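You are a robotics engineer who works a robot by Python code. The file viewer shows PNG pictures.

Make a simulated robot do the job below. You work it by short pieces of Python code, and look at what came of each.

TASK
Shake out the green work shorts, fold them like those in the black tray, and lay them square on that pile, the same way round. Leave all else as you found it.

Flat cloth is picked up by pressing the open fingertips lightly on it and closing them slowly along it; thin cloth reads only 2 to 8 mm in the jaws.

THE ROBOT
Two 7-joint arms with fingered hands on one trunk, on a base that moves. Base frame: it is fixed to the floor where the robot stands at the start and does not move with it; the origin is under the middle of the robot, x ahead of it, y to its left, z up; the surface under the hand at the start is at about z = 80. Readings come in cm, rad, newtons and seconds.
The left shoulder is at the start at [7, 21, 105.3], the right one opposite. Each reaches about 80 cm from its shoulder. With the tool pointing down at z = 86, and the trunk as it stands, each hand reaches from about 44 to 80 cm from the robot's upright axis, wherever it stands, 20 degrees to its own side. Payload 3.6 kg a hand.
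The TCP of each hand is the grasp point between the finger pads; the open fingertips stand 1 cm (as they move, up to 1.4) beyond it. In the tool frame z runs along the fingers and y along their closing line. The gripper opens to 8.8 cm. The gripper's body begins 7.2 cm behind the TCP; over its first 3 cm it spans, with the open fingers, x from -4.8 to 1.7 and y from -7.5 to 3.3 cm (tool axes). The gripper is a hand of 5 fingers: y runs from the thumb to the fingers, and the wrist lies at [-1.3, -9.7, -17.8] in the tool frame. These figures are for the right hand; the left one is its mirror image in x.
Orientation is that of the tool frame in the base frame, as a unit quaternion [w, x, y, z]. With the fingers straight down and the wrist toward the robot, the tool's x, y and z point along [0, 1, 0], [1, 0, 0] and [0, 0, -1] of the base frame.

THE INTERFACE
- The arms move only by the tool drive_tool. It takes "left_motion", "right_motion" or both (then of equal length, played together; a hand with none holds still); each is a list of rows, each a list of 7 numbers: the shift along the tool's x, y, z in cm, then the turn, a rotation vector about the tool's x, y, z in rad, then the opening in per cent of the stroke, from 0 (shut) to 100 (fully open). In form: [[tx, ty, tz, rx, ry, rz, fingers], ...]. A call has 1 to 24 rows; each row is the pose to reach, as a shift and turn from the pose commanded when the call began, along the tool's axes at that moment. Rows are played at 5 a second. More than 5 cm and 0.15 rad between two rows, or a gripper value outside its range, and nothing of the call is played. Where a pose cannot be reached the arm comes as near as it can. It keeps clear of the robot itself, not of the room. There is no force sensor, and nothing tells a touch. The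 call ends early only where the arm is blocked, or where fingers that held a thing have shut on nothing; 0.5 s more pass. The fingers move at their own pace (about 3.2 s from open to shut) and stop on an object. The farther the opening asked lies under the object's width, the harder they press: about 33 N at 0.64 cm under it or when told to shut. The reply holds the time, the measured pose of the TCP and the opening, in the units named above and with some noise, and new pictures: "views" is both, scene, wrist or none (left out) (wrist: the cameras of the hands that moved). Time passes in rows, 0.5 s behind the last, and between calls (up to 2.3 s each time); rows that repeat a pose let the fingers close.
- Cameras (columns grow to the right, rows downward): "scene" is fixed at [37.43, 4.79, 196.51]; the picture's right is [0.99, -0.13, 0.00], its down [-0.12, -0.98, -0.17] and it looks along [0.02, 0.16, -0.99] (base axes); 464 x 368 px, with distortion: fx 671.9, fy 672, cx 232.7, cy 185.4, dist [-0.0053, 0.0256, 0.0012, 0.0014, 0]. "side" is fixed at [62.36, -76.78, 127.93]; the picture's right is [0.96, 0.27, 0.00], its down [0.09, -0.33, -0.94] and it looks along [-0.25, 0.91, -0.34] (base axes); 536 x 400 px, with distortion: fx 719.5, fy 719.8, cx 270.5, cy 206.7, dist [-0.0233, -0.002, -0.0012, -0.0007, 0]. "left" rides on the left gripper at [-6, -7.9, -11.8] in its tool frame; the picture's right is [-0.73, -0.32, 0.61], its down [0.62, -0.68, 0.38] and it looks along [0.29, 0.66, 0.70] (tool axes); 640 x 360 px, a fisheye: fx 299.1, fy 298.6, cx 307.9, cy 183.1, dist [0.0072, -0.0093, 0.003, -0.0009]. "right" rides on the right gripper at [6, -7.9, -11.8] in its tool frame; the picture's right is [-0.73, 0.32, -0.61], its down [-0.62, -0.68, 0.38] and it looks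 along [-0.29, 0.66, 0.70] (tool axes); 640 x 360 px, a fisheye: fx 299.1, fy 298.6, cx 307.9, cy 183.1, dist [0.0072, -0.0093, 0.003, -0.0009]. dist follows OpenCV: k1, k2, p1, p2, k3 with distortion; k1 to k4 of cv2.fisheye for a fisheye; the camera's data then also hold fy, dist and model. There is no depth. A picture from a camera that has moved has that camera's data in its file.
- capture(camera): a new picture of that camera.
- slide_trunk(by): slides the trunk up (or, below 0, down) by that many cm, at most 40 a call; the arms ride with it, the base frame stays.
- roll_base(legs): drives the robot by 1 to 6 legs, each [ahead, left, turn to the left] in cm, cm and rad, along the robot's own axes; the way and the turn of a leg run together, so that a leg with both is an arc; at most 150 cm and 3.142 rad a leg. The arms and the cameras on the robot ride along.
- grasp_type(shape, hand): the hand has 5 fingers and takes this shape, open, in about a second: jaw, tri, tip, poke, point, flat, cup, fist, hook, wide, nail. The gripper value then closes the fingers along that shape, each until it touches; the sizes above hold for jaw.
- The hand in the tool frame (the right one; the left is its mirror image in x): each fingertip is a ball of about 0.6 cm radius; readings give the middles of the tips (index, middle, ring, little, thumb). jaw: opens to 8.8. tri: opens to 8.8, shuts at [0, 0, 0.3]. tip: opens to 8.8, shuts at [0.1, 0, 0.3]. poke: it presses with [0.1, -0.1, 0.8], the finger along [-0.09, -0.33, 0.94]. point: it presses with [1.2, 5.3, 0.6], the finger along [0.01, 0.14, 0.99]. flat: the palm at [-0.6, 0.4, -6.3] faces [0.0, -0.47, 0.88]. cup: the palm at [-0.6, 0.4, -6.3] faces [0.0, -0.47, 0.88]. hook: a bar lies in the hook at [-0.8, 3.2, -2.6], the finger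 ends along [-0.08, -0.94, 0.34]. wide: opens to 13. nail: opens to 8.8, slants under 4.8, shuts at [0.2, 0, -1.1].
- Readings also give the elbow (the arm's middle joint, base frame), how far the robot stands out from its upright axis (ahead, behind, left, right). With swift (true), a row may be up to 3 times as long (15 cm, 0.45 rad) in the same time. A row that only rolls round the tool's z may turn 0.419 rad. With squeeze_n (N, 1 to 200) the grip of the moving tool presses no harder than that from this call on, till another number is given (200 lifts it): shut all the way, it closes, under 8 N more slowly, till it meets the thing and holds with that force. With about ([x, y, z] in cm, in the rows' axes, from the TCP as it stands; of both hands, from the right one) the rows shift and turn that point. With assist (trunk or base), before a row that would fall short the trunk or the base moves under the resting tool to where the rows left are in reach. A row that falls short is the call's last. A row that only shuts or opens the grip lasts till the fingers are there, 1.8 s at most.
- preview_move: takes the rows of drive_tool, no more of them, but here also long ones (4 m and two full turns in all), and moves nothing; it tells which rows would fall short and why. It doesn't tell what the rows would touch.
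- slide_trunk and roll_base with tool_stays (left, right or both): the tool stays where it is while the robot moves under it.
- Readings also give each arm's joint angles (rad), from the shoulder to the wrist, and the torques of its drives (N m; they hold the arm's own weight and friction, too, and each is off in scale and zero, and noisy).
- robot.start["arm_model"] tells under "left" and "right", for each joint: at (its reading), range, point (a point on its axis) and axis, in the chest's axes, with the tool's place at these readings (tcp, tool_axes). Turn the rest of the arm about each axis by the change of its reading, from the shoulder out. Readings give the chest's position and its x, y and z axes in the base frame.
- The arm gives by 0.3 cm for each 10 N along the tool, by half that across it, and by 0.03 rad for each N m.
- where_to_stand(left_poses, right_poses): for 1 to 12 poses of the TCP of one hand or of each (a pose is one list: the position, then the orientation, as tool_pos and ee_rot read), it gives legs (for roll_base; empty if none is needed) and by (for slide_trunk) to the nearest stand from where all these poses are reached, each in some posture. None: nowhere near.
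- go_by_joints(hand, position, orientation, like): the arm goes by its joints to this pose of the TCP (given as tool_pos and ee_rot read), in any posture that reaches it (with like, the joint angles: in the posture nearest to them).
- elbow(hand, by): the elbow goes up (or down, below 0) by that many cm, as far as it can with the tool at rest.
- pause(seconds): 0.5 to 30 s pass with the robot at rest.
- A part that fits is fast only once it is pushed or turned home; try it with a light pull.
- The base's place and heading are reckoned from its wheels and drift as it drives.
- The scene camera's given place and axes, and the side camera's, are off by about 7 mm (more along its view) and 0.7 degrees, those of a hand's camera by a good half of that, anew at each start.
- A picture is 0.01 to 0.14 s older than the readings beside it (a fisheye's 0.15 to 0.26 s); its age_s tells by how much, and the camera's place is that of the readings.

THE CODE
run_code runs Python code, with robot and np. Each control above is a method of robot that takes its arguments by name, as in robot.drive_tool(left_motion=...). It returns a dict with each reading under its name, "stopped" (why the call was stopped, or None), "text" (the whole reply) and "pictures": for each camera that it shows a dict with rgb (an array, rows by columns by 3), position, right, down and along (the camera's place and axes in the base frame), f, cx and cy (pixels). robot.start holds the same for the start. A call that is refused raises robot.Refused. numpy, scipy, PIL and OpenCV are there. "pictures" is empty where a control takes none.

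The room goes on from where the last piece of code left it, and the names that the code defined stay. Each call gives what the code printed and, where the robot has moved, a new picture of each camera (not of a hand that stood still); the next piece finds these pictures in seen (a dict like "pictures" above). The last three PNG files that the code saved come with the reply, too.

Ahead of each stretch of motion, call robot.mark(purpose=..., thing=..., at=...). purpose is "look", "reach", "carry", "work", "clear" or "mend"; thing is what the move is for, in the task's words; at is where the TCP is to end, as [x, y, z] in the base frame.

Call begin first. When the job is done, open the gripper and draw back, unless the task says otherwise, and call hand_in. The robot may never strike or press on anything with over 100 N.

Request:
begin()

```text
The code runs in /workdir/runs/start0.
time_s: 0.0
left_tool_pos: [43.27, 36.93, 98.7]
left_ee_rot: [-0.001, 0.707, 0.707, -0.001]
left_grip_width: 8.77
left_shape: jaw
left_fingertips: [[-0.45, 4.85, 0.2], [0.86, 5.0, 0.25], [2.26, 5.0, 0.04], [3.63, 4.85, -1.64], [-0.05, -5.01, 0.06]]
left_joint angles: [-0.155, 1.566, 0.565, 2.159, 1.435, -1.379, 0.597]
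left_joint torques: [4.84, 10.4, 5.43, -1.22, -0.3, 0.46, -0.07]
left_elbow: [9.6, 51.7, 106.2]
right_tool_pos: [49.9, -2.68, 94.84]
right_ee_rot: [0.0, 0.707, 0.707, 0.0]
right_grip_width: 8.77
right_shape: jaw
right_fingertips: [[0.48, 4.9, 0.21], [-0.89, 5.01, 0.24], [-2.27, 4.95, 0.03], [-3.59, 4.84, -1.56], [-0.01, -5.0, 0.08]]
right_joint angles: [2.176, 0.414, -1.993, 1.976, 1.351, -1.185, 1.613]
right_joint torques: [12.22, 0.64, 5.79, -2.8, -0.23, 0.09, 0.11]
right_elbow: [31.6, -30.9, 120.9]
trunk travel left (down, up): [-58.8, 35.2]
robot x, y, heading: [-0.02, 0.01, -0.001]
stands out: [56.0, 27.0, 58.0, 38.0]
chest position: [0.24, 0.13, 105.24]
chest axes: [[1.0, 0.0, -0.0022], [0.0, 1.0, -0.0012], [0.0022, 0.0012, 1.0]]
at 0 s; pictures: scene, right, left, side
```

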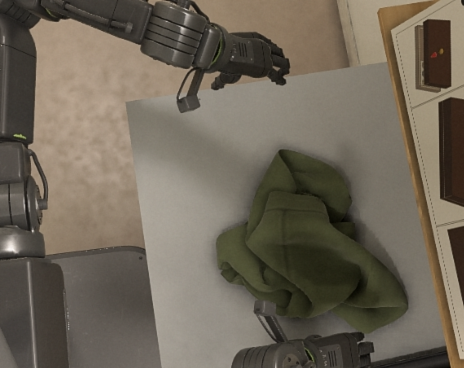

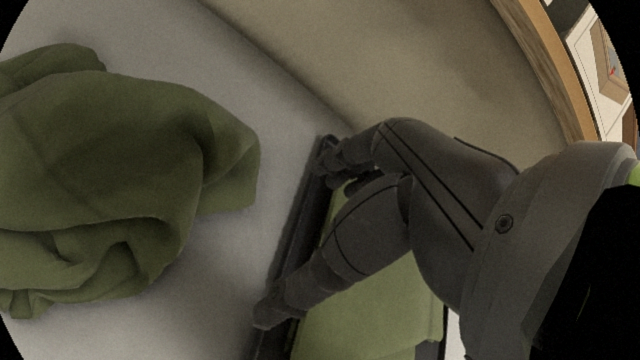

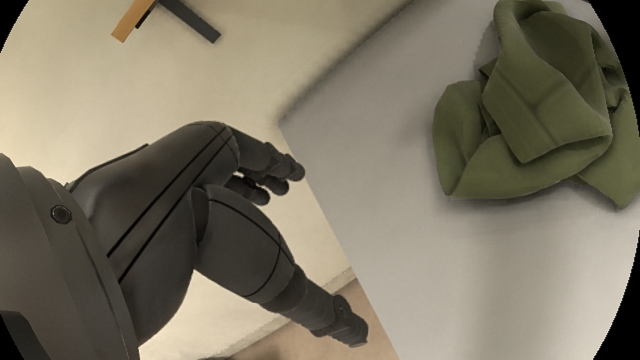

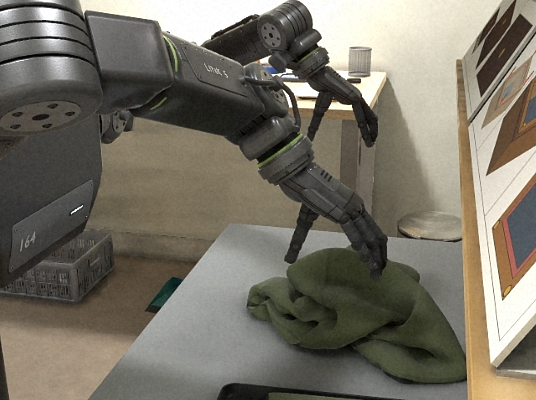

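```python
import cv2, numpy as np, os
from PIL import Image
print(robot.start.keys())
P=robot.start['pictures']
for k,v in P.items():
    print(k,{a:(b if a!='rgb' else b.shape) for a,b in v.items()})
def save(p,name,s=2.5,crop=None):
    im=p['rgb'] if isinstance(p,dict) else p
    if crop: im=im[crop[1]:crop[3],crop[0]:crop[2]]
    im=cv2.resize(np.ascontiguousarray(im),None,fx=s,fy=s,interpolation=cv2.INTER_CUBIC)
    Image.fromarray(im).save(name)
save(P['scene'],'a.png',3); save(P['side'],'b.png',2.5); save(P['right'],'c.png',2)
print(robot.start['arm_model'])
print(os.getcwd(), [m for m in dir(robot) if not m.startswith('_')])
```

```text
dict_keys(['stopped', 'text', 'time_s', 'left_tool_pos', 'left_ee_rot', 'left_grip_width', 'left_shape', 'left_fingertips', 'left_joint angles', 'left_joint torques', 'left_elbow', 'right_tool_pos', 'right_ee_rot', 'right_grip_width', 'right_shape', 'right_fingertips', 'right_joint angles', 'right_joint torques', 'right_elbow', 'trunk travel left (down, up)', 'robot x, y, heading', 'stands out', 'chest position', 'chest axes', 'pictures', 'arm_model'])
scene {'position': array([ 37.43,   4.79, 196.51]), 'right': array([ 0.9921, -0.1251,  0.    ]), 'down': array([-0.1234, -0.9784, -0.1659]), 'along': array([ 0.0208,  0.1646, -0.9861]), 'f': 671.9, 'cx': 232.7, 'cy': 185.4, 'fy': 672.0, 'dist': array([-0.0053,  0.0256,  0.0012,  0.0014,  0.    ]), 'model': 'radial', 'age_s': 0.081, 'rgb': (368, 464, 3)}
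right {'position': array([ 41.99,   3.25, 106.56]), 'right': array([ 0.3239, -0.7256,  0.6072]), 'down': array([-0.6806, -0.6245, -0.3832]), 'along': array([ 0.6571, -0.2892, -0.6961]), 'f': 299.1, 'cx': 307.9, 'cy': 183.1, 'fy': 298.6, 'dist': array([ 0.0072, -0.0093,  0.003 , -0.0009]), 'model': 'fisheye', 'age_s': 0.232, 'rgb': (360, 640, 3)}
left {'position': array([ 35.49,  30.89, 110.43]), 'right': array([-0.3228, -0.7261, -0.6071]), 'down': array([-0.6826,  0.623 , -0.3821]), 'along': array([ 0.6557,  0.291 , -0.6967]), 'f': 299.1, 'cx': 307.9, 'cy': 183.1, 'fy': 298.6, 'dist': array([ 0.0072, -0.0093,  0.003 , -0.0009]), 'model': 'fisheye', 'age_s': 0.2, 'rgb': (360, 640, 3)}
side {'position': array([ 62.36, -76.78, 127.93]), 'right': array([0.9632, 0.2689, 0.    ]), 'down': array([ 0.0912, -0.3266, -0.9408]), 'along': array([-0.2529,  0.9061, -0.339 ]), 'f': 719.5, 'cx': 270.5, 'cy': 206.7, 'fy': 719.8, 'dist': array([-0.0233, -0.002 , -0.0012, -0.0007,  0.    ]), 'model': 'radial', 'age_s': 0.056, 'rgb': (400, 536, 3)}
{'left': {'at': [-0.15499, 1.56504, 0.56566, 2.15932, 1.43414, -1.37794, 0.59743], 'range': [[-1.15192, 2.96706], [-0.40143, 2.56563], [-2.56563, 2.56563], [0.03491, 2.51327], [-2.86234, 2.86234], [-1.41372, 1.41372], [-3.00197, 3.00197]], 'point': [[6.76, 14.1, 0.05], [6.76, 20.9, 0.06], [6.76, 30.1, 0.02], [9.4, 51.58, 1.09], [17.99, 48.85, 4.86], [33.08, 37.9, 11.52], [36.41, 37.91, 7.13]], 'axis': [[0.0, -1.0, -0.0012], [0.9884, 0.0002, -0.1522], [0.0009, -1.0, 0.0044], [0.4012, -0.0037, -0.916], [-0.7624, 0.553, -0.3361], [-0.4484, -0.8259, -0.3418], [-0.6041, -0.0019, 0.7969]], 'slides': [False, False, False, False, False, False, False], 'tcp': [42.82, 36.68, -6.24], 'tool_axes': [[0.0002, 1.0, 0.0025], [1.0, -0.0002, 0.0028], [0.0028, 0.0025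, -1.0]]}, 'right': {'at': [2.17712, 0.41312, -1.99334, 1.97501, 1.35141, -1.18508, 1.61356], 'range': [[-1.15192, 2.96706], [-0.40143, 2.56563], [-2.56563, 2.56563], [0.03491, 2.51327], [-2.86234, 2.86234], [-1.41372, 1.41372], [-3.00197, 3.00197]], 'point': [[6.76, -14.37, 0.01], [6.76, -21.16, 0.0], [13.68, -24.86, 4.82], [31.37, -31.07, 15.68], [35.82, -22.55, 13.94], [39.71, -4.21, 7.57], [43.04, -4.2, 3.19]], 'axis': [[0.0, -1.0, -0.0012], [0.5718, 0.001, -0.8204], [0.7514, -0.4021, 0.5231], [-0.3863, 0.3746, 0.8429], [0.1963, 0.9263, -0.3217], [0.7956, 0.0413, 0.6044], [0.6049, 0.0014, -0.7963]], 'slides': [False, False, False, False, False, False, False], 'tcp': [49.47, -2.92, -10.17], 'tool_axes': [[0.0003, 1.0, 0.002], [1.0, -0.0003, 0.0039], [0.0039, 0.002, -1.0]]}}
/workdir/runs/start0 ['Refused', 'start']
at 0 s; pictures: a.png, b.png, c.png
```

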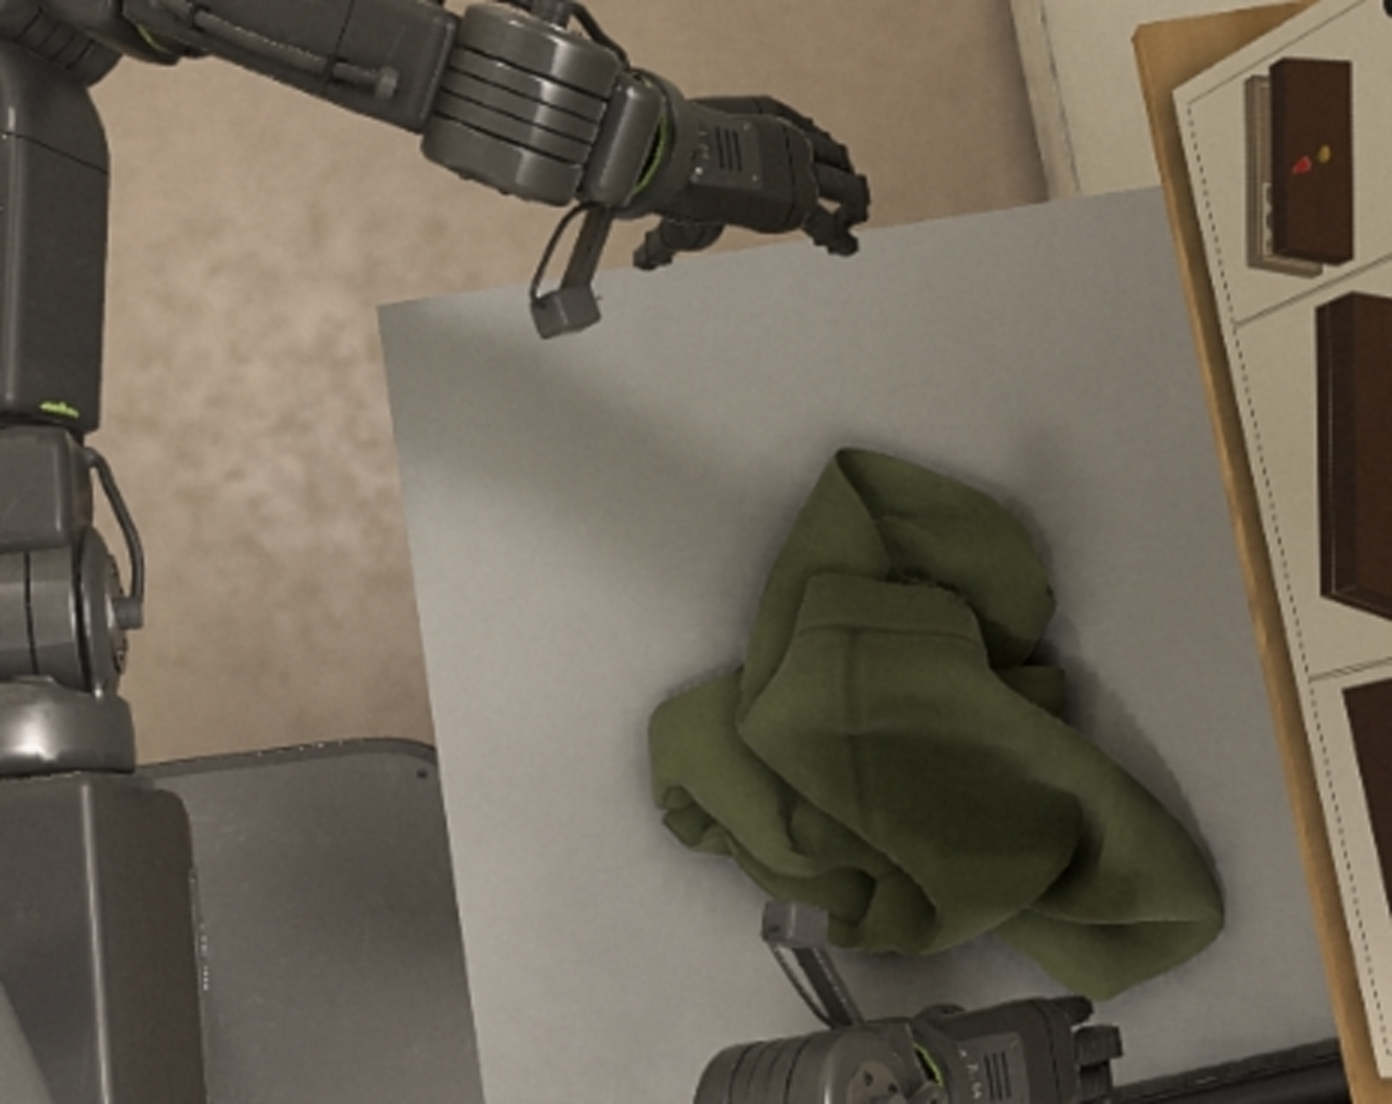

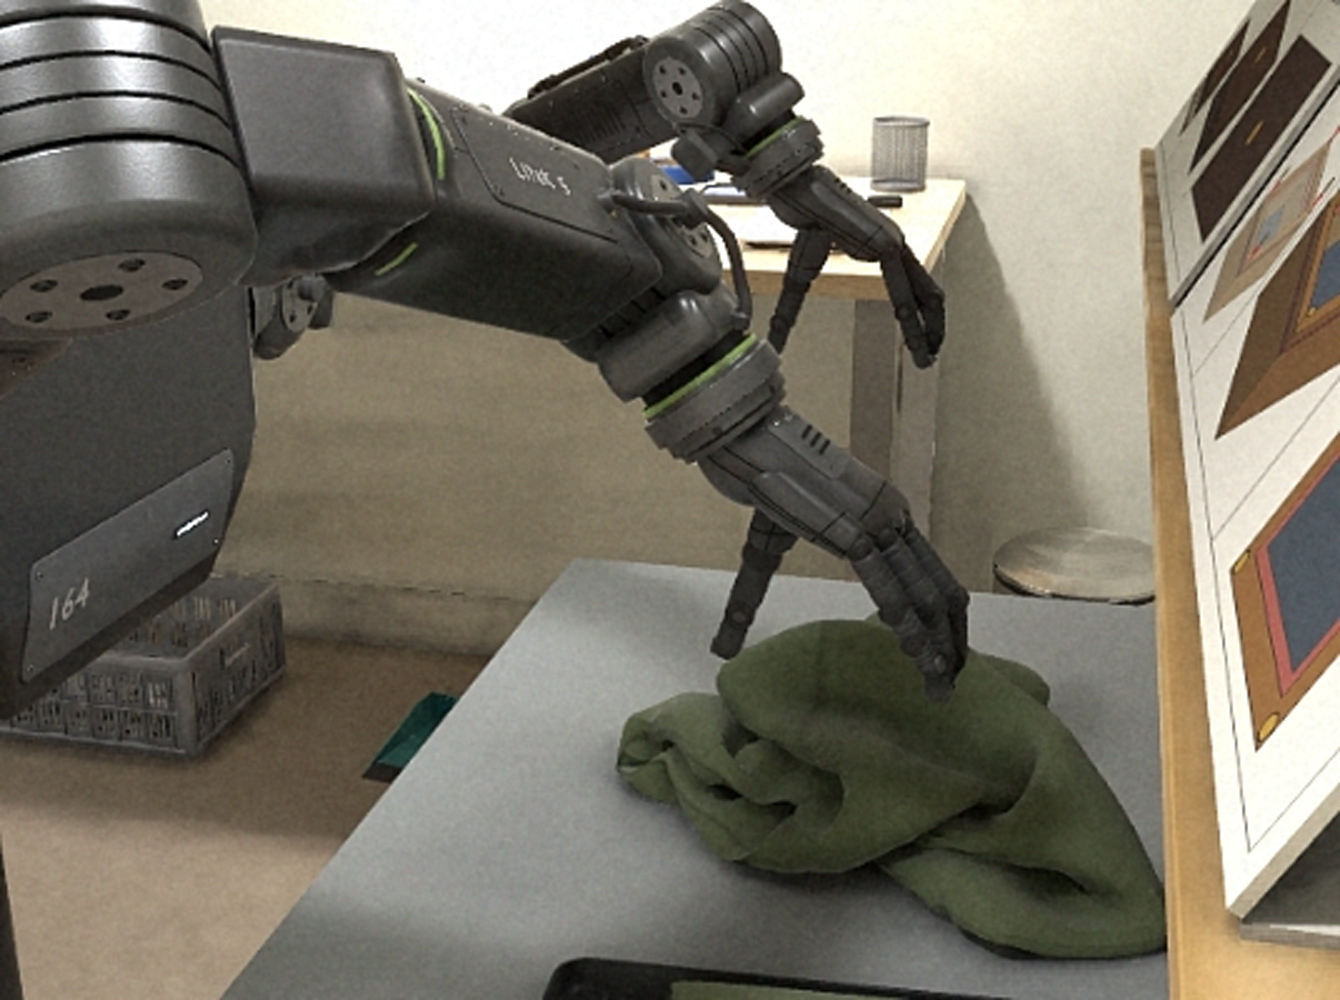

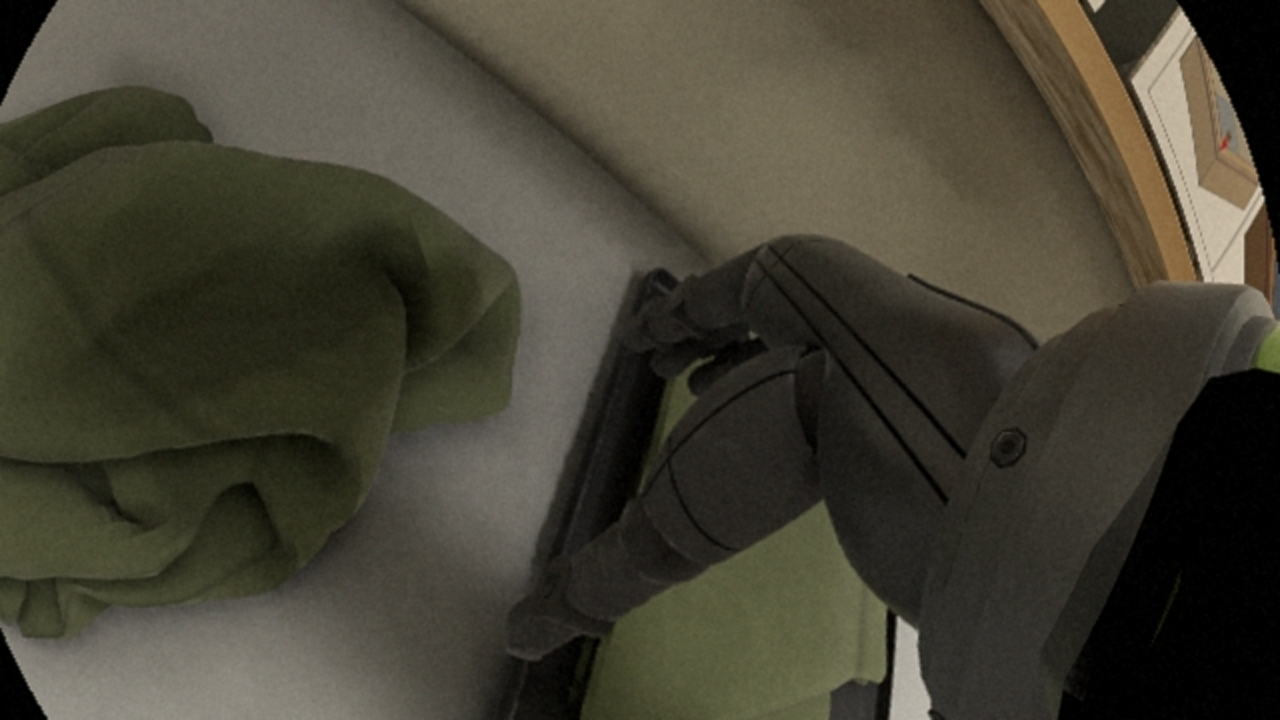

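```python
from scipy.spatial.transform import Rotation as Rot, Slerp
def proj(p,X):
    X=np.asarray(X,float); d=X-p['position']
    x=d@p['right']; y=d@p['down']; z=d@p['along']
    D=p['dist']
    if p['model']=='fisheye':
        r=np.hypot(x,y)+1e-9; th=np.arctan2(r,z)
        td=th*(1+D[0]*th**2+D[1]*th**4+D[2]*th**6+D[3]*th**8)
        u=x/r*td; v=y/r*td
    else:
        a=x/z; b=y/z; r2=a*a+b*b
        k=1+D[0]*r2+D[1]*r2**2+D[4]*r2**3
        u=a*k+2*D[2]*a*b+D[3]*(r2+2*a*a); v=b*k+D[2]*(r2+2*b*b)+2*D[3]*a*b
        u=np.where(z>0,u,1e3)
    return np.stack([p['f']*u+p['cx'],p['fy']*v+p['cy']],-1)
def ray(p,uv):
    K=np.array([[p['f'],0,p['cx']],[0,p['fy'],p['cy']],[0,0,1]])
    D=np.array(p['dist'],float)
    if p['model']=='fisheye':
        u=(uv[0]-p['cx'])/p['f']; v=(uv[1]-p['cy'])/p['fy']; td=np.hypot(u,v)+1e-9; th=td
        for _ in range(20): th=td/(1+D[0]*th**2+D[1]*th**4+D[2]*th**6+D[3]*th**8)
        c=np.array([np.sin(th)*u/td,np.sin(th)*v/td,np.cos(th)])
    else:
        n=cv2.undistortPoints(np.array([[uv]],float),K,D)[0,0]; c=np.array([n[0],n[1],1])
    d=c[0]*p['right']+c[1]*p['down']+c[2]*p['along']
    return d/np.linalg.norm(d)
def onz(p,uv,z=80):
    d=ray(p,uv); return p['position']+d*(z-p['position'][2])/d[2]
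def tri(*pairs):
    A=np.zeros((3,3)); b=np.zeros(3); L=[]
    for p,uv in pairs:
        d=ray(p,uv); M=np.eye(3)-np.outer(d,d); A+=M; b+=M@p['position']; L.append((M,p['position']))
    X=np.linalg.solve(A,b)
    return X.round(2),[round(float(np.linalg.norm(M@(X-o))),2) for M,o in L]
def ortho(p,name=None,z=80,xr=(15,90),yr=(-50,50),s=12,grid=True,gain=1.0):
    # picture up = +x, picture left = +y
    xs=np.arange(xr[1],xr[0],-1/s); ys=np.arange(yr[1],yr[0],-1/s)
    XX,YY=np.meshgrid(xs,ys,indexing='ij')
    uv=proj(p,np.stack([XX,YY,np.full_like(XX,z)],-1)).astype(np.float32)
    im=cv2.remap(np.ascontiguousarray(p['rgb']),uv[...,0],uv[...,1],cv2.INTER_CUBIC)
    im=np.clip(im.astype(float)*gain,0,255).astype(np.uint8)
    if grid:
        for x in range(int(np.ceil(xr[0]/5)*5),int(xr[1])+1,5):
            r=int((xr[1]-x)*s)
            cv2.putText(im,str(x),(2,r+4),0,0.45,(255,255,0),1)
            for y in range(int(np.ceil(yr[0]/5)*5),int(yr[1])+1,5):
                c=int((yr[1]-y)*s); cv2.drawMarker(im,(c,r),(255,255,0) if (x%10==0 and y%10==0) else (255,150,150),cv2.MARKER_CROSS,5,1)
        for y in range(int(np.ceil(yr[0]/5)*5),int(yr[1])+1,5):
            c=int((yr[1]-y)*s); cv2.putText(im,str(y),(c-10,12),0,0.45,(255,255,0),1)
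    if name: Image.fromarray(im).save(name)
    return im
S=P['scene'];D=P['side']
print('corner',tri((S,(378/3,306/3)),(D,(575/2.5,560/2.5))))
print('shelf corner',tri((S,(1137/3,28/3)),(D,(1143/2.5,150/2.5))))
print('tip',tri((S,(1222/3,915/3)),(P['right'],(517/2,275/2))))
ortho(S,'a.png');ortho(P['right'],'b.png');ortho(D,'c.png')
```

```text
corner (array([22.1 , 41.7 , 79.49]), [0.62, 0.62])
shelf corner (array([ 60.79,  40.08, 111.71]), [0.81, 0.81])
tip (array([66.66,  0.42, 80.81]), [0.38, 0.38])
at 0 s; pictures: a.png, b.png, c.png
```

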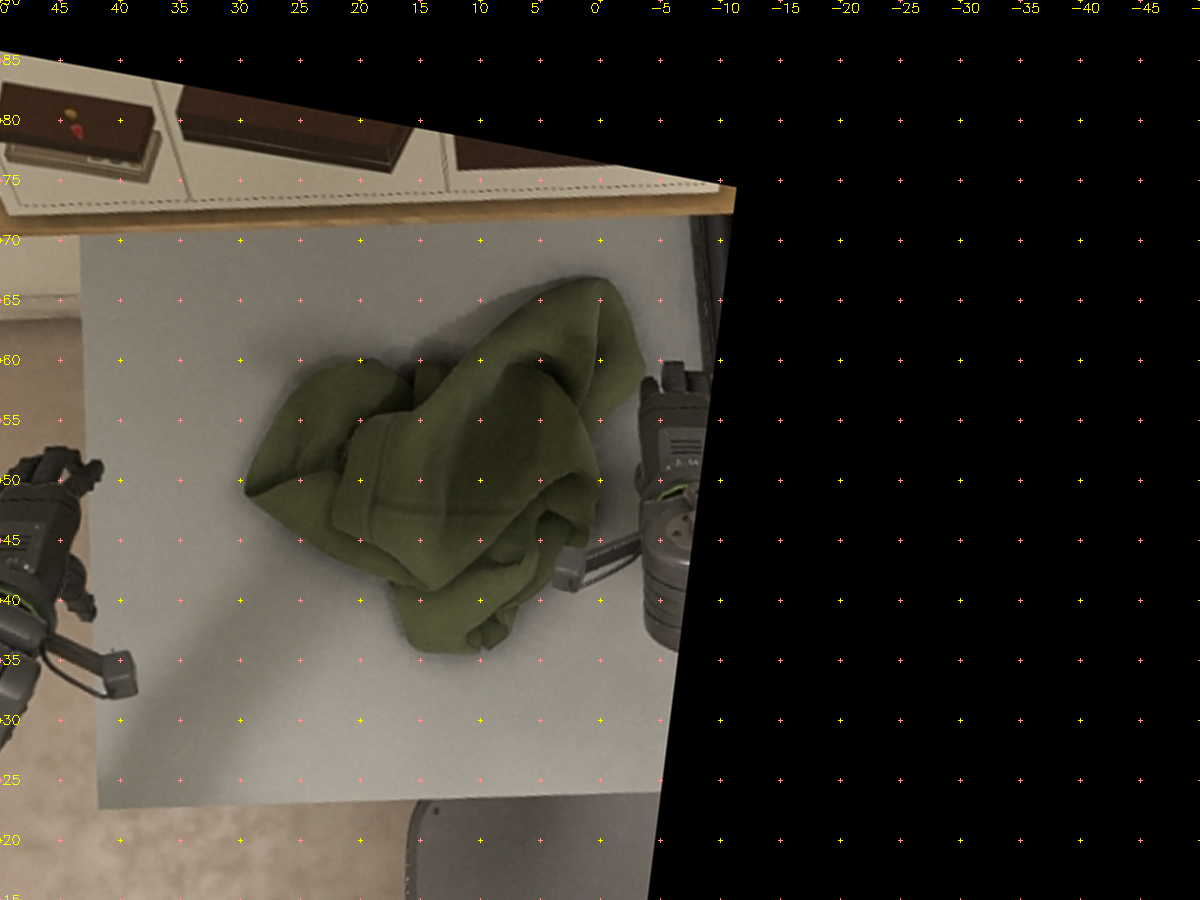

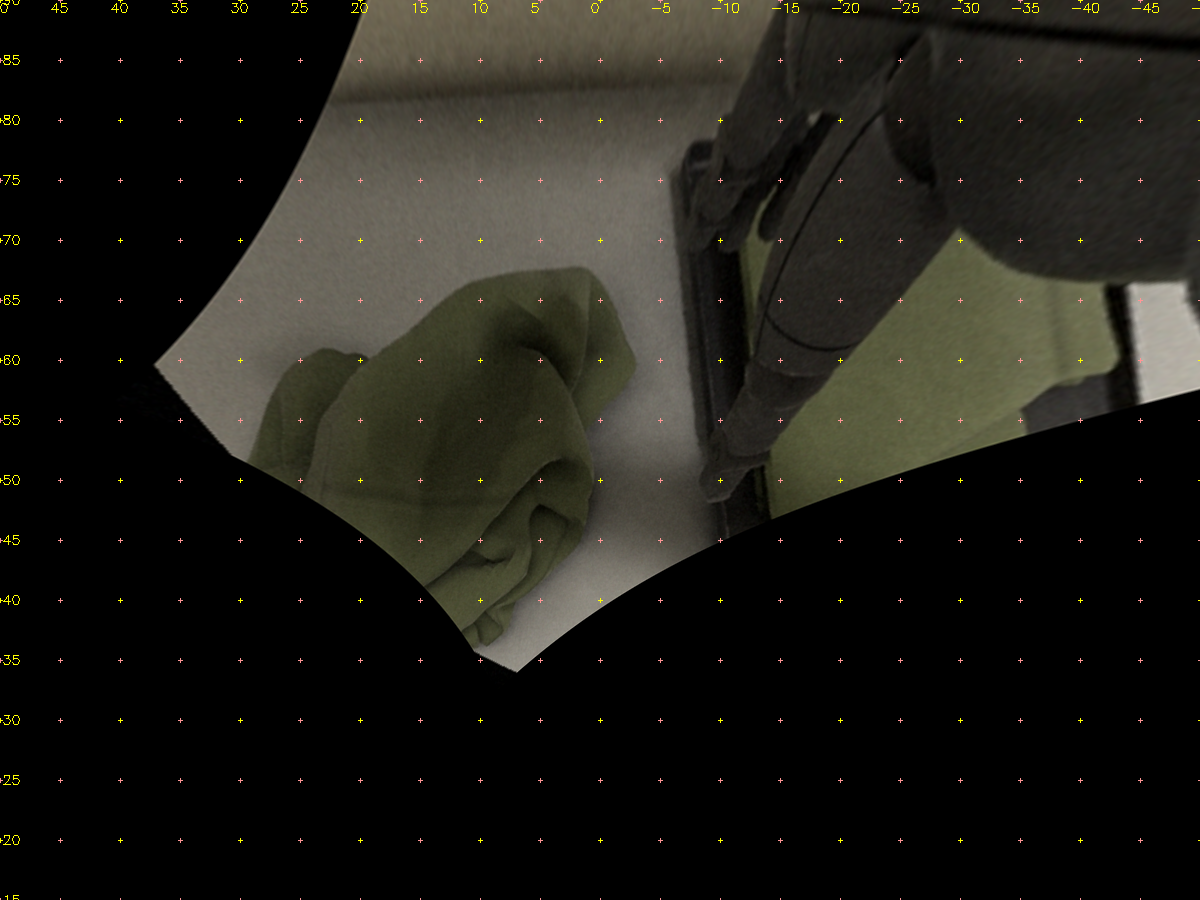

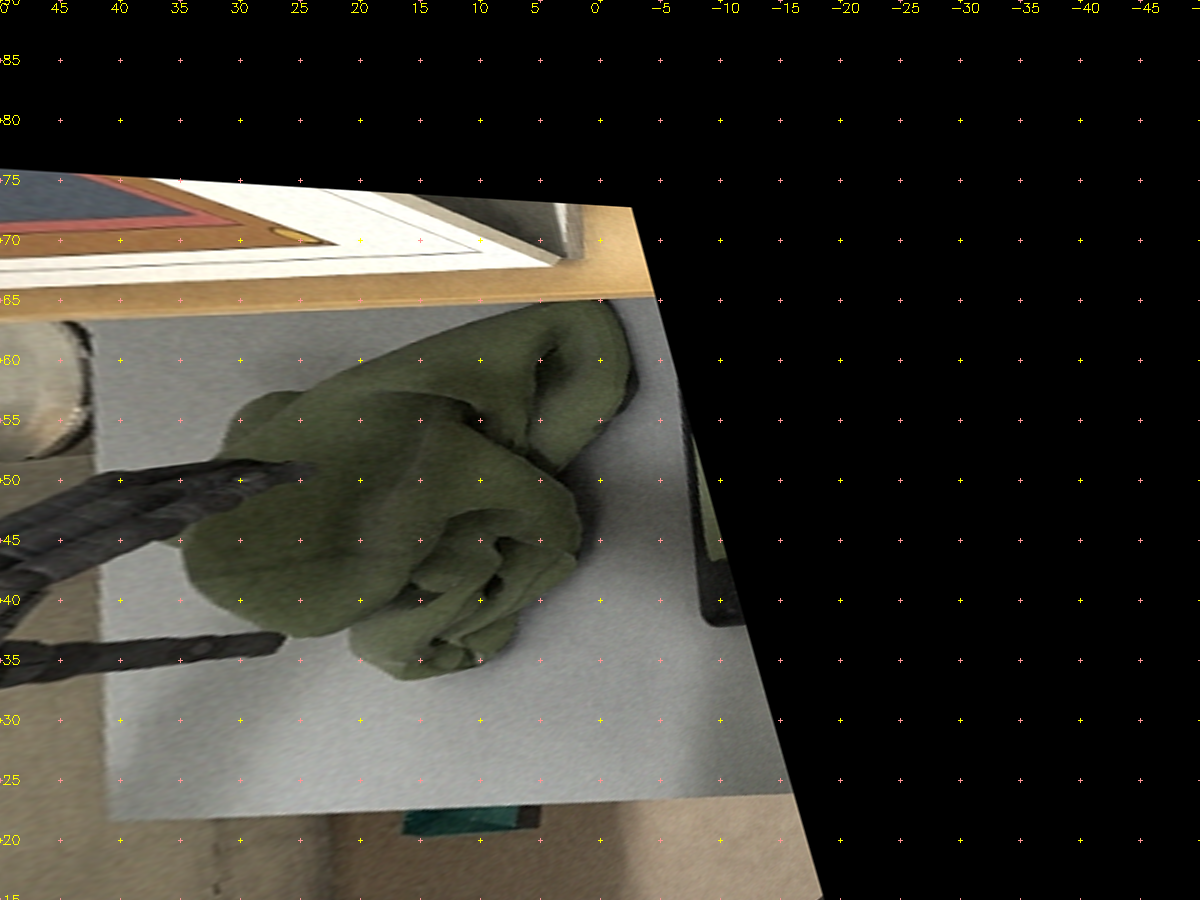

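```python
def q2R(q): return Rot.from_quat([q[1],q[2],q[3],q[0]]).as_matrix()
def R2q(R):
    q=Rot.from_matrix(R).as_quat(); return [float(q[3]),float(q[0]),float(q[1]),float(q[2])]
R0=np.array([[0,1,0],[1,0,0],[0,0,-1]],float).T
def Rd(yaw=0,pitch=0,roll=0):
    # yaw about base z (deg, + left); pitch: + = fingers swing forward (about the yawed -y); roll: + = fingers swing to the left
    return Rot.from_euler('z',yaw,degrees=True).as_matrix()@Rot.from_euler('y',-pitch,degrees=True).as_matrix()@Rot.from_euler('x',roll,degrees=True).as_matrix()@R0
st=robot.start
CAM={}
for h in('left','right'):
    Rt=q2R(st[h+'_ee_rot']); pt=np.array(st[h+'_tool_pos']); c=P[h]
    CAM[h]={k:Rt.T@c[k] for k in('right','down','along')}; CAM[h]['position']=Rt.T@(c['position']-pt)
def camat(h,pos,R):
    c=dict(P[h]); 
    for k in('right','down','along'): c[k]=R@CAM[h][k]
    c['position']=np.array(pos)+R@CAM[h]['position']; return c
def simview(h,pos,R,polys):
    c=camat(h,pos,R); im=P[h]['rgb'].copy()
    for poly in polys:
        poly=np.array(poly,float); pts=np.concatenate([np.linspace(poly[i],poly[(i+1)%len(poly)],12) for i in range(len(poly))])
        cv2.polylines(im,[proj(c,pts).astype(np.int32)],True,(255,255,0),1)
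    return im
tray=[[38,-9,82],[78,-7,82],[79,-41,82],[39,-43,82]]
c_=[((44,-30,103),Rd(0,0,0)),((45,-32,103),Rd(-20,-15,0)),((46,-34,103),Rd(-30,-15,0)),((44,-34,102),Rd(-10,-20,0))]
ims=[simview('right',p,R,[tray]) for p,R in c_]
Image.fromarray(np.vstack([np.hstack(ims[:2]),np.hstack(ims[2:])])).save('a.png')
# arm model
AM=st['arm_model']
def fk(h,q):
    m=AM[h]; R=np.eye(3); t=np.zeros(3); pts=[];axs=[]
    for i in range(7):
        a=np.array(m['axis'][i]);a=a/np.linalg.norm(a); p=np.array(m['point'][i])
        pts.append(R@p+t); axs.append(R@a)
        Ri=Rot.from_rotvec(a*(q[i]-m['at'][i])).as_matrix()
        t=t+R@(p-Ri@p); R=R@Ri
    return R@np.array(m['tcp'])+t, R@np.array(m['tool_axes']).T, np.array(pts),np.array(axs)
from scipy.optimize import least_squares
def ik(h,pos,R,chest,q0,w=0.02):
    rg=np.array(AM[h]['range']); tp=np.array(pos)-np.array(chest); q0=np.clip(q0,rg[:,0]+.021,rg[:,1]-.021)
    def f(q):
        p,Rr,_,_=fk(h,q); return np.r_[p-tp,30*Rot.from_matrix(Rr@R.T).as_rotvec(),w*(q-q0)]
    r=least_squares(f,q0,bounds=(rg[:,0]+.02,rg[:,1]-.02),max_nfev=60)
    return r.x,np.linalg.norm(r.fun[:6])
for h in('left','right'): print(fk(h,st[h+'_joint angles'])[0]+st['chest position'])
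```

```text
[43.03812681 36.81826746 98.97945218]
[49.68267534 -2.80044137 95.02757981]
at 0 s; pictures: a.png
```

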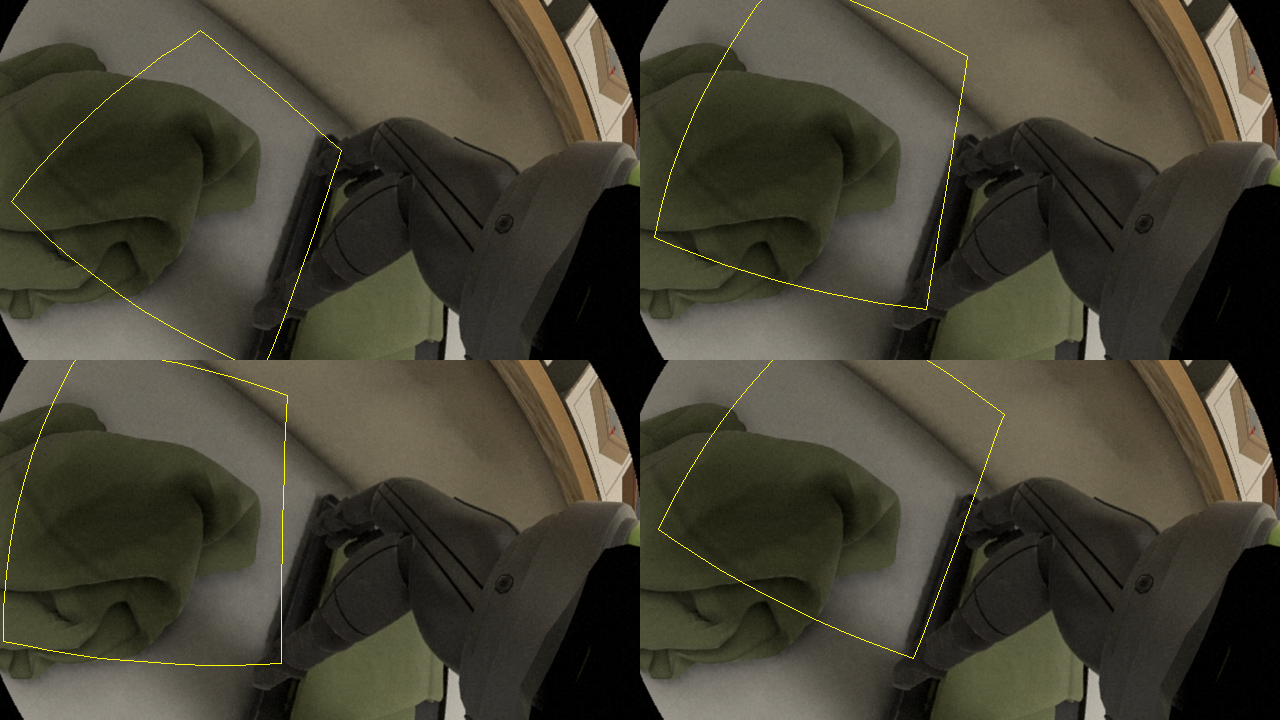

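```python
last=dict(st)
CMD={h:[np.array(st[h+'_tool_pos'],float),q2R(st[h+'_ee_rot']),100.] for h in('left','right')}
def sync(r=None,hands=('left','right')):
    r=r or last
    for h in hands: CMD[h][0]=np.array(r[h+'_tool_pos'],float); CMD[h][1]=q2R(r[h+'_ee_rot'])
def show(r):
    print('t',r['time_s'],'stopped:',r['stopped'])
    for h in('left','right'):
        if h+'_tool_pos' in r: print(h,r[h+'_tool_pos'],'cmd',CMD[h][0].round(2),'angerr %.3f'%Rot.from_matrix(q2R(r[h+'_ee_rot']).T@CMD[h][1]).magnitude(),'w',r[h+'_grip_width'],'q',r[h+'_joint angles'],'elb',r[h+'_elbow'],'tq',r[h+'_joint torques'])
    print('chest',r.get('chest position'),'base',r.get('robot x, y, heading'))
def expand(h,wps,start=None):
    # wps: list of (pos,R,grip,n) ; None keeps the value
    p,R,g=start or CMD[h]; out=[]
    for (p2,R2,g2,n) in wps:
        p2=p if p2 is None else np.array(p2,float); R2=R if R2 is None else R2; g2=g if g2 is None else g2
        rv=Rot.from_matrix(R.T@R2).as_rotvec()
        for i in range(1,n+1):
            a=i/n; out.append((p+(p2-p)*a,R@Rot.from_rotvec(rv*a).as_matrix(),g+(g2-g)*a))
        p,R,g=p2,R2,g2
    return out
def torows(h,poses):
    p0,Rr,_=CMD[h]
    return [[*map(float,Rr.T@(p-p0)),*map(float,Rot.from_matrix(Rr.T@R).as_rotvec()),float(np.clip(g,0,100))] for p,R,g in poses]
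def steps(h,poses):
    ps=[CMD[h]]+list(poses)
    return round(max(np.linalg.norm(a[0]-b[0]) for a,b in zip(ps,ps[1:])),2),round(max(Rot.from_matrix(a[1].T@b[1]).magnitude() for a,b in zip(ps,ps[1:])),3)
def play(L=None,R=None,preview=False,views='none',**kw):
    global last
    d={}
    if L is not None: d['left']=list(L)
    if R is not None: d['right']=list(R)
    n=max(len(v) for v in d.values())
    for v in d.values(): v+= [v[-1]]*(n-len(v))
    args={h+'_motion':torows(h,v) for h,v in d.items()}
    if preview:
        print({h:(len(v),steps(h,v)) for h,v in d.items()})
        r=robot.preview_move(**args); print(r['text']); return r
    if views!='none': args['views']=views
    r=robot.drive_tool(**args,**kw); last.update(r)
    for h,v in d.items(): CMD[h]=[v[-1][0].copy(),v[-1][1].copy(),v[-1][2]]
    show(r)
    if r['stopped']: print(r['text'])
    return r
def go(L=None,R=None,**kw):
    return play(expand('left',L) if L else None,expand('right',R) if R else None,**kw)
import itertools
for dz in (0,10,18,26):
    ch=np.array([0.2,0.1,105.2+dz]); print('dz',dz)
    for z in (81,120):
      for yaw in (0,45,90):
        s=''
        for y in (15,0,-20):
            for x in (28,35,42,50,58,66,74):
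                best=min(ik('right',(x,y,z),Rd(yaw),ch,np.array(q0),w=0.001)[1] for q0 in (st['right_joint angles'],[0.5,0.8,-0.5,1.8,0,0,0]))
                s+='#' if best<0.2 else '.'
            s+=' '
        print('  z',z,'yaw',yaw,s)
```

```text
dz 0
  z 81 yaw 0 .####.. .#####. ..##### 
  z 81 yaw 45 #####.. .#####. ..####. 
  z 81 yaw 90 #####.. #####.. #####.. 
  z 120 yaw 0 .###... .####.. ######. 
  z 120 yaw 45 ####... #####.. #####.. 
  z 120 yaw 90 ###.... ###.... ....... 
dz 10
  z 81 yaw 0 .####.. ######. .###### 
  z 81 yaw 45 #####.. ######. .#####. 
  z 81 yaw 90 ####... #####.. #####.. 
  z 120 yaw 0 #####.. ######. ######. 
  z 120 yaw 45 #####.. ######. ######. 
  z 120 yaw 90 ####... ####... ####... 
dz 18
  z 81 yaw 0 #####.. ######. ######. 
  z 81 yaw 45 #####.. ######. ######. 
  z 81 yaw 90 ####... #####.. #####.. 
  z 120 yaw 0 #####.. ######. ..##### 
  z 120 yaw 45 #####.. ######. .#####. 
  z 120 yaw 90 ####... #####.. #####.. 
dz 26
  z 81 yaw 0 ####... #####.. ######. 
  z 81 yaw 45 ####... #####.. #####.. 
  z 81 yaw 90 ###.... ####... ####... 
  z 120 yaw 0 #####.. .#####. ..##### 
  z 120 yaw 45 #####.. .#####. ..####. 
  z 120 yaw 90 #####.. #####.. #####..
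at 0 s; pictures: none, as the robot has not moved
```

```python
robot.mark(purpose='look',thing='pile of shorts in the black tray',at=[46,-32,106])
r=robot.slide_trunk(by=14); last.update(r); sync(); show(r)
w=[((46,-32,106),Rd(-8,-6),100,9)]
r=go(R=w,preview=True)
```

```text
t 2.4 stopped: None
left [43.35, 36.93, 112.64] cmd [ 43.35  36.93 112.64] angerr 0.000 w 8.77 q [-0.269, 1.569, 0.677, 2.157, 1.438, -1.375, 0.597] elb [9.7, 51.7, 120.3] tq [5.61, 10.56, 5.4, -0.96, -0.15, 0.37, -0.04]
right [49.95, -2.63, 108.77] cmd [ 49.95  -2.63 108.77] angerr 0.000 w 8.77 q [2.178, 0.412, -1.993, 1.972, 1.356, -1.185, 1.611] elb [31.6, -30.9, 134.8] tq [12.6, 0.54, 6.68, -2.84, -0.16, 0.03, 0.03]
chest [0.29, 0.15, 119.12] base [-0.02, 0.01, -0.001]
{'right': (9, (np.float64(3.31), 0.019))}
every row is in reach
right fingertips at the last pose, as now bent (base frame): [[50.7, -32.3, 105.4], [50.6, -33.7, 105.2], [50.4, -35.1, 105.5], [50.2, -36.4, 107.2], [40.9, -31.5, 106.5]]
at 2 s; pictures: scene, right, left, side
```

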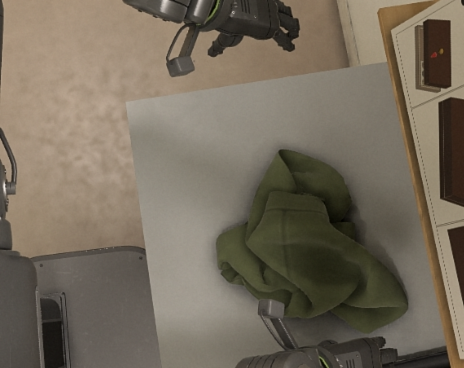

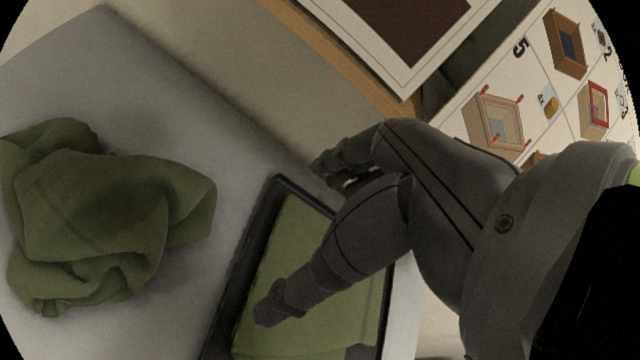

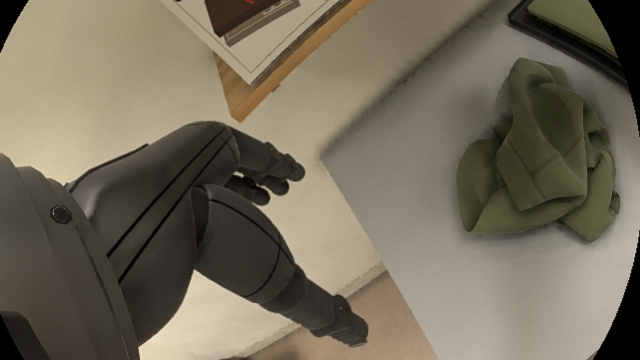

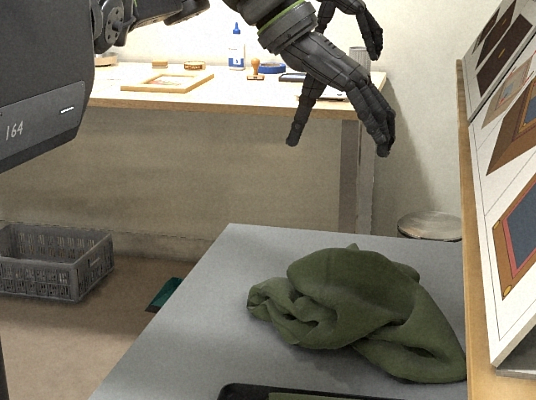

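```python
P1=dict(seen)
r=go(R=w)
c=robot.capture(camera='right')['pictures']['right']; T1=c
save(c,'a.png',2.2); ortho(c,'b.png',z=82.5,xr=(30,85),yr=(-52,3),s=20,gain=1.4)
```

```text
t 4.8 stopped: None
left [43.35, 36.87, 112.7] cmd [ 43.35  36.93 112.64] angerr 0.002 w 8.77 q [-0.271, 1.569, 0.675, 2.155, 1.436, -1.372, 0.597] elb [9.7, 51.7, 120.4] tq [5.5, 9.95, 5.44, -0.48, -0.29, 0.39, -0.07]
right [45.93, -32.05, 105.99] cmd [ 46. -32. 106.] angerr 0.006 w 8.77 q [2.358, 1.344, -2.246, 2.164, 1.314, -1.23, 0.983] elb [14.7, -50.4, 124.4] tq [7.37, -5.86, 6.91, -0.96, -0.08, 0.28, 0.07]
chest [0.23, 0.06, 119.28] base [-0.02, 0.01, -0.001]
at 5 s; pictures: scene, right, side, a.png, b.png
```

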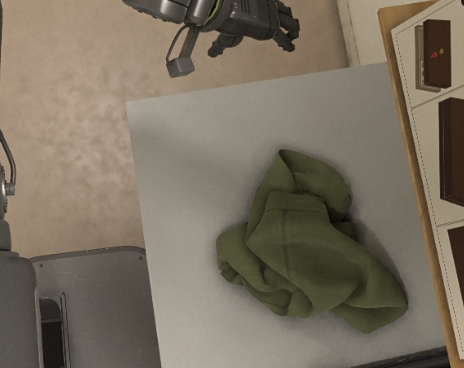

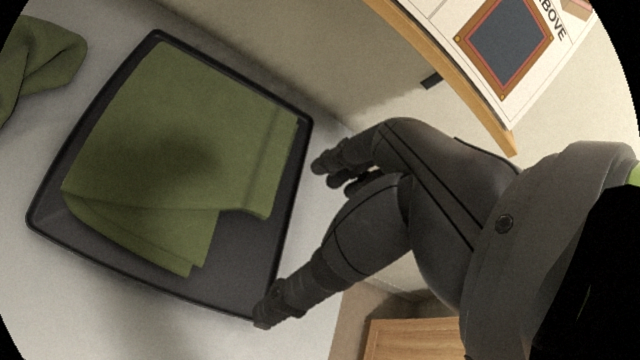

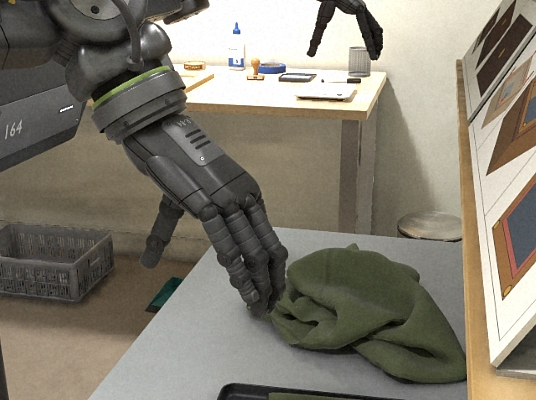

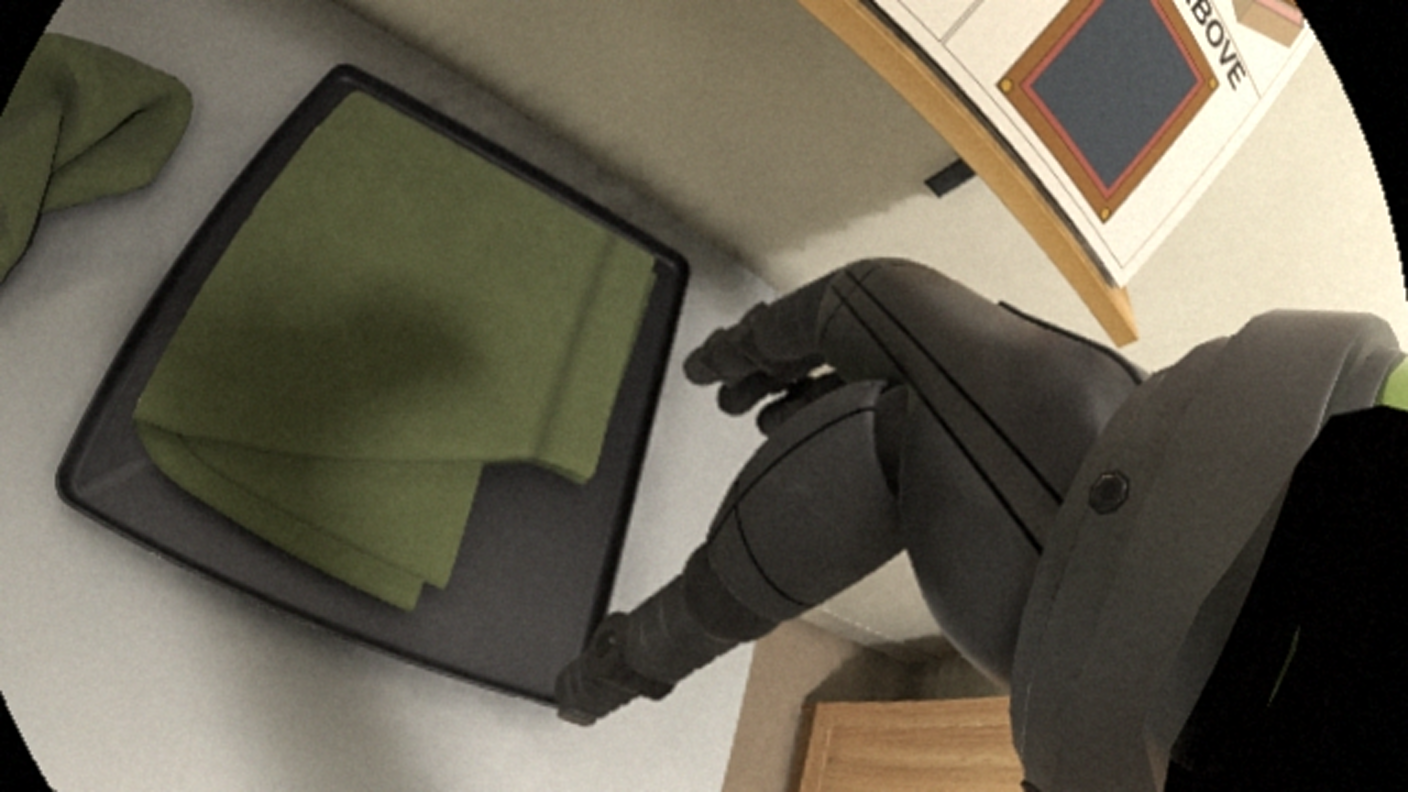

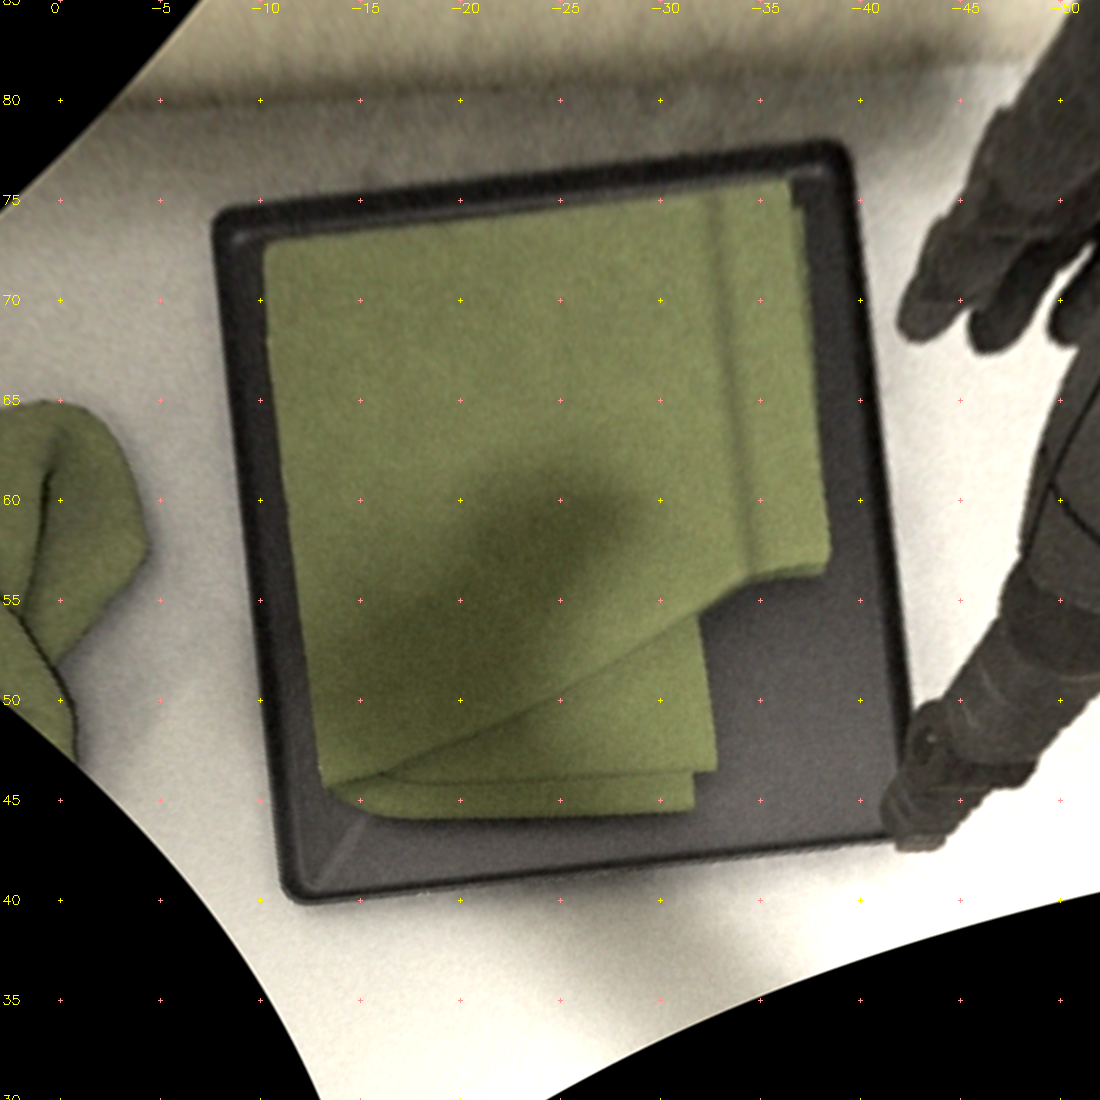

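```python
def avg(cam,n=8):
    ps=[robot.capture(camera=cam)['pictures'][cam] for _ in range(n)]
    p=dict(ps[-1]); p['rgb']=np.mean([q['rgb'].astype(float) for q in ps],0).round().astype(np.uint8)
    for k in('position','right','down','along'): p[k]=np.mean([q[k] for q in ps],0)
    return p
def enh(im,lo=1,hi=99):
    a,b=np.percentile(im,lo),np.percentile(im,hi); return np.clip((im.astype(float)-a)/(b-a)*255,0,255).astype(np.uint8)
T1=avg('right',12); S1=avg('scene'); D1=avg('side'); L1=avg('left')
save(enh(T1['rgb'][20:300,40:330],1,90),'a.png',4)
save(enh(S1['rgb'][135:345,200:420],0.2,70),'b.png',5)
save(enh(L1['rgb'][0:260,430:640],0.2,80),'c.png',4)
print(robot.capture(camera='side')['text'])
```

```text
taken
at 5 s; pictures: a.png, b.png, c.png
```

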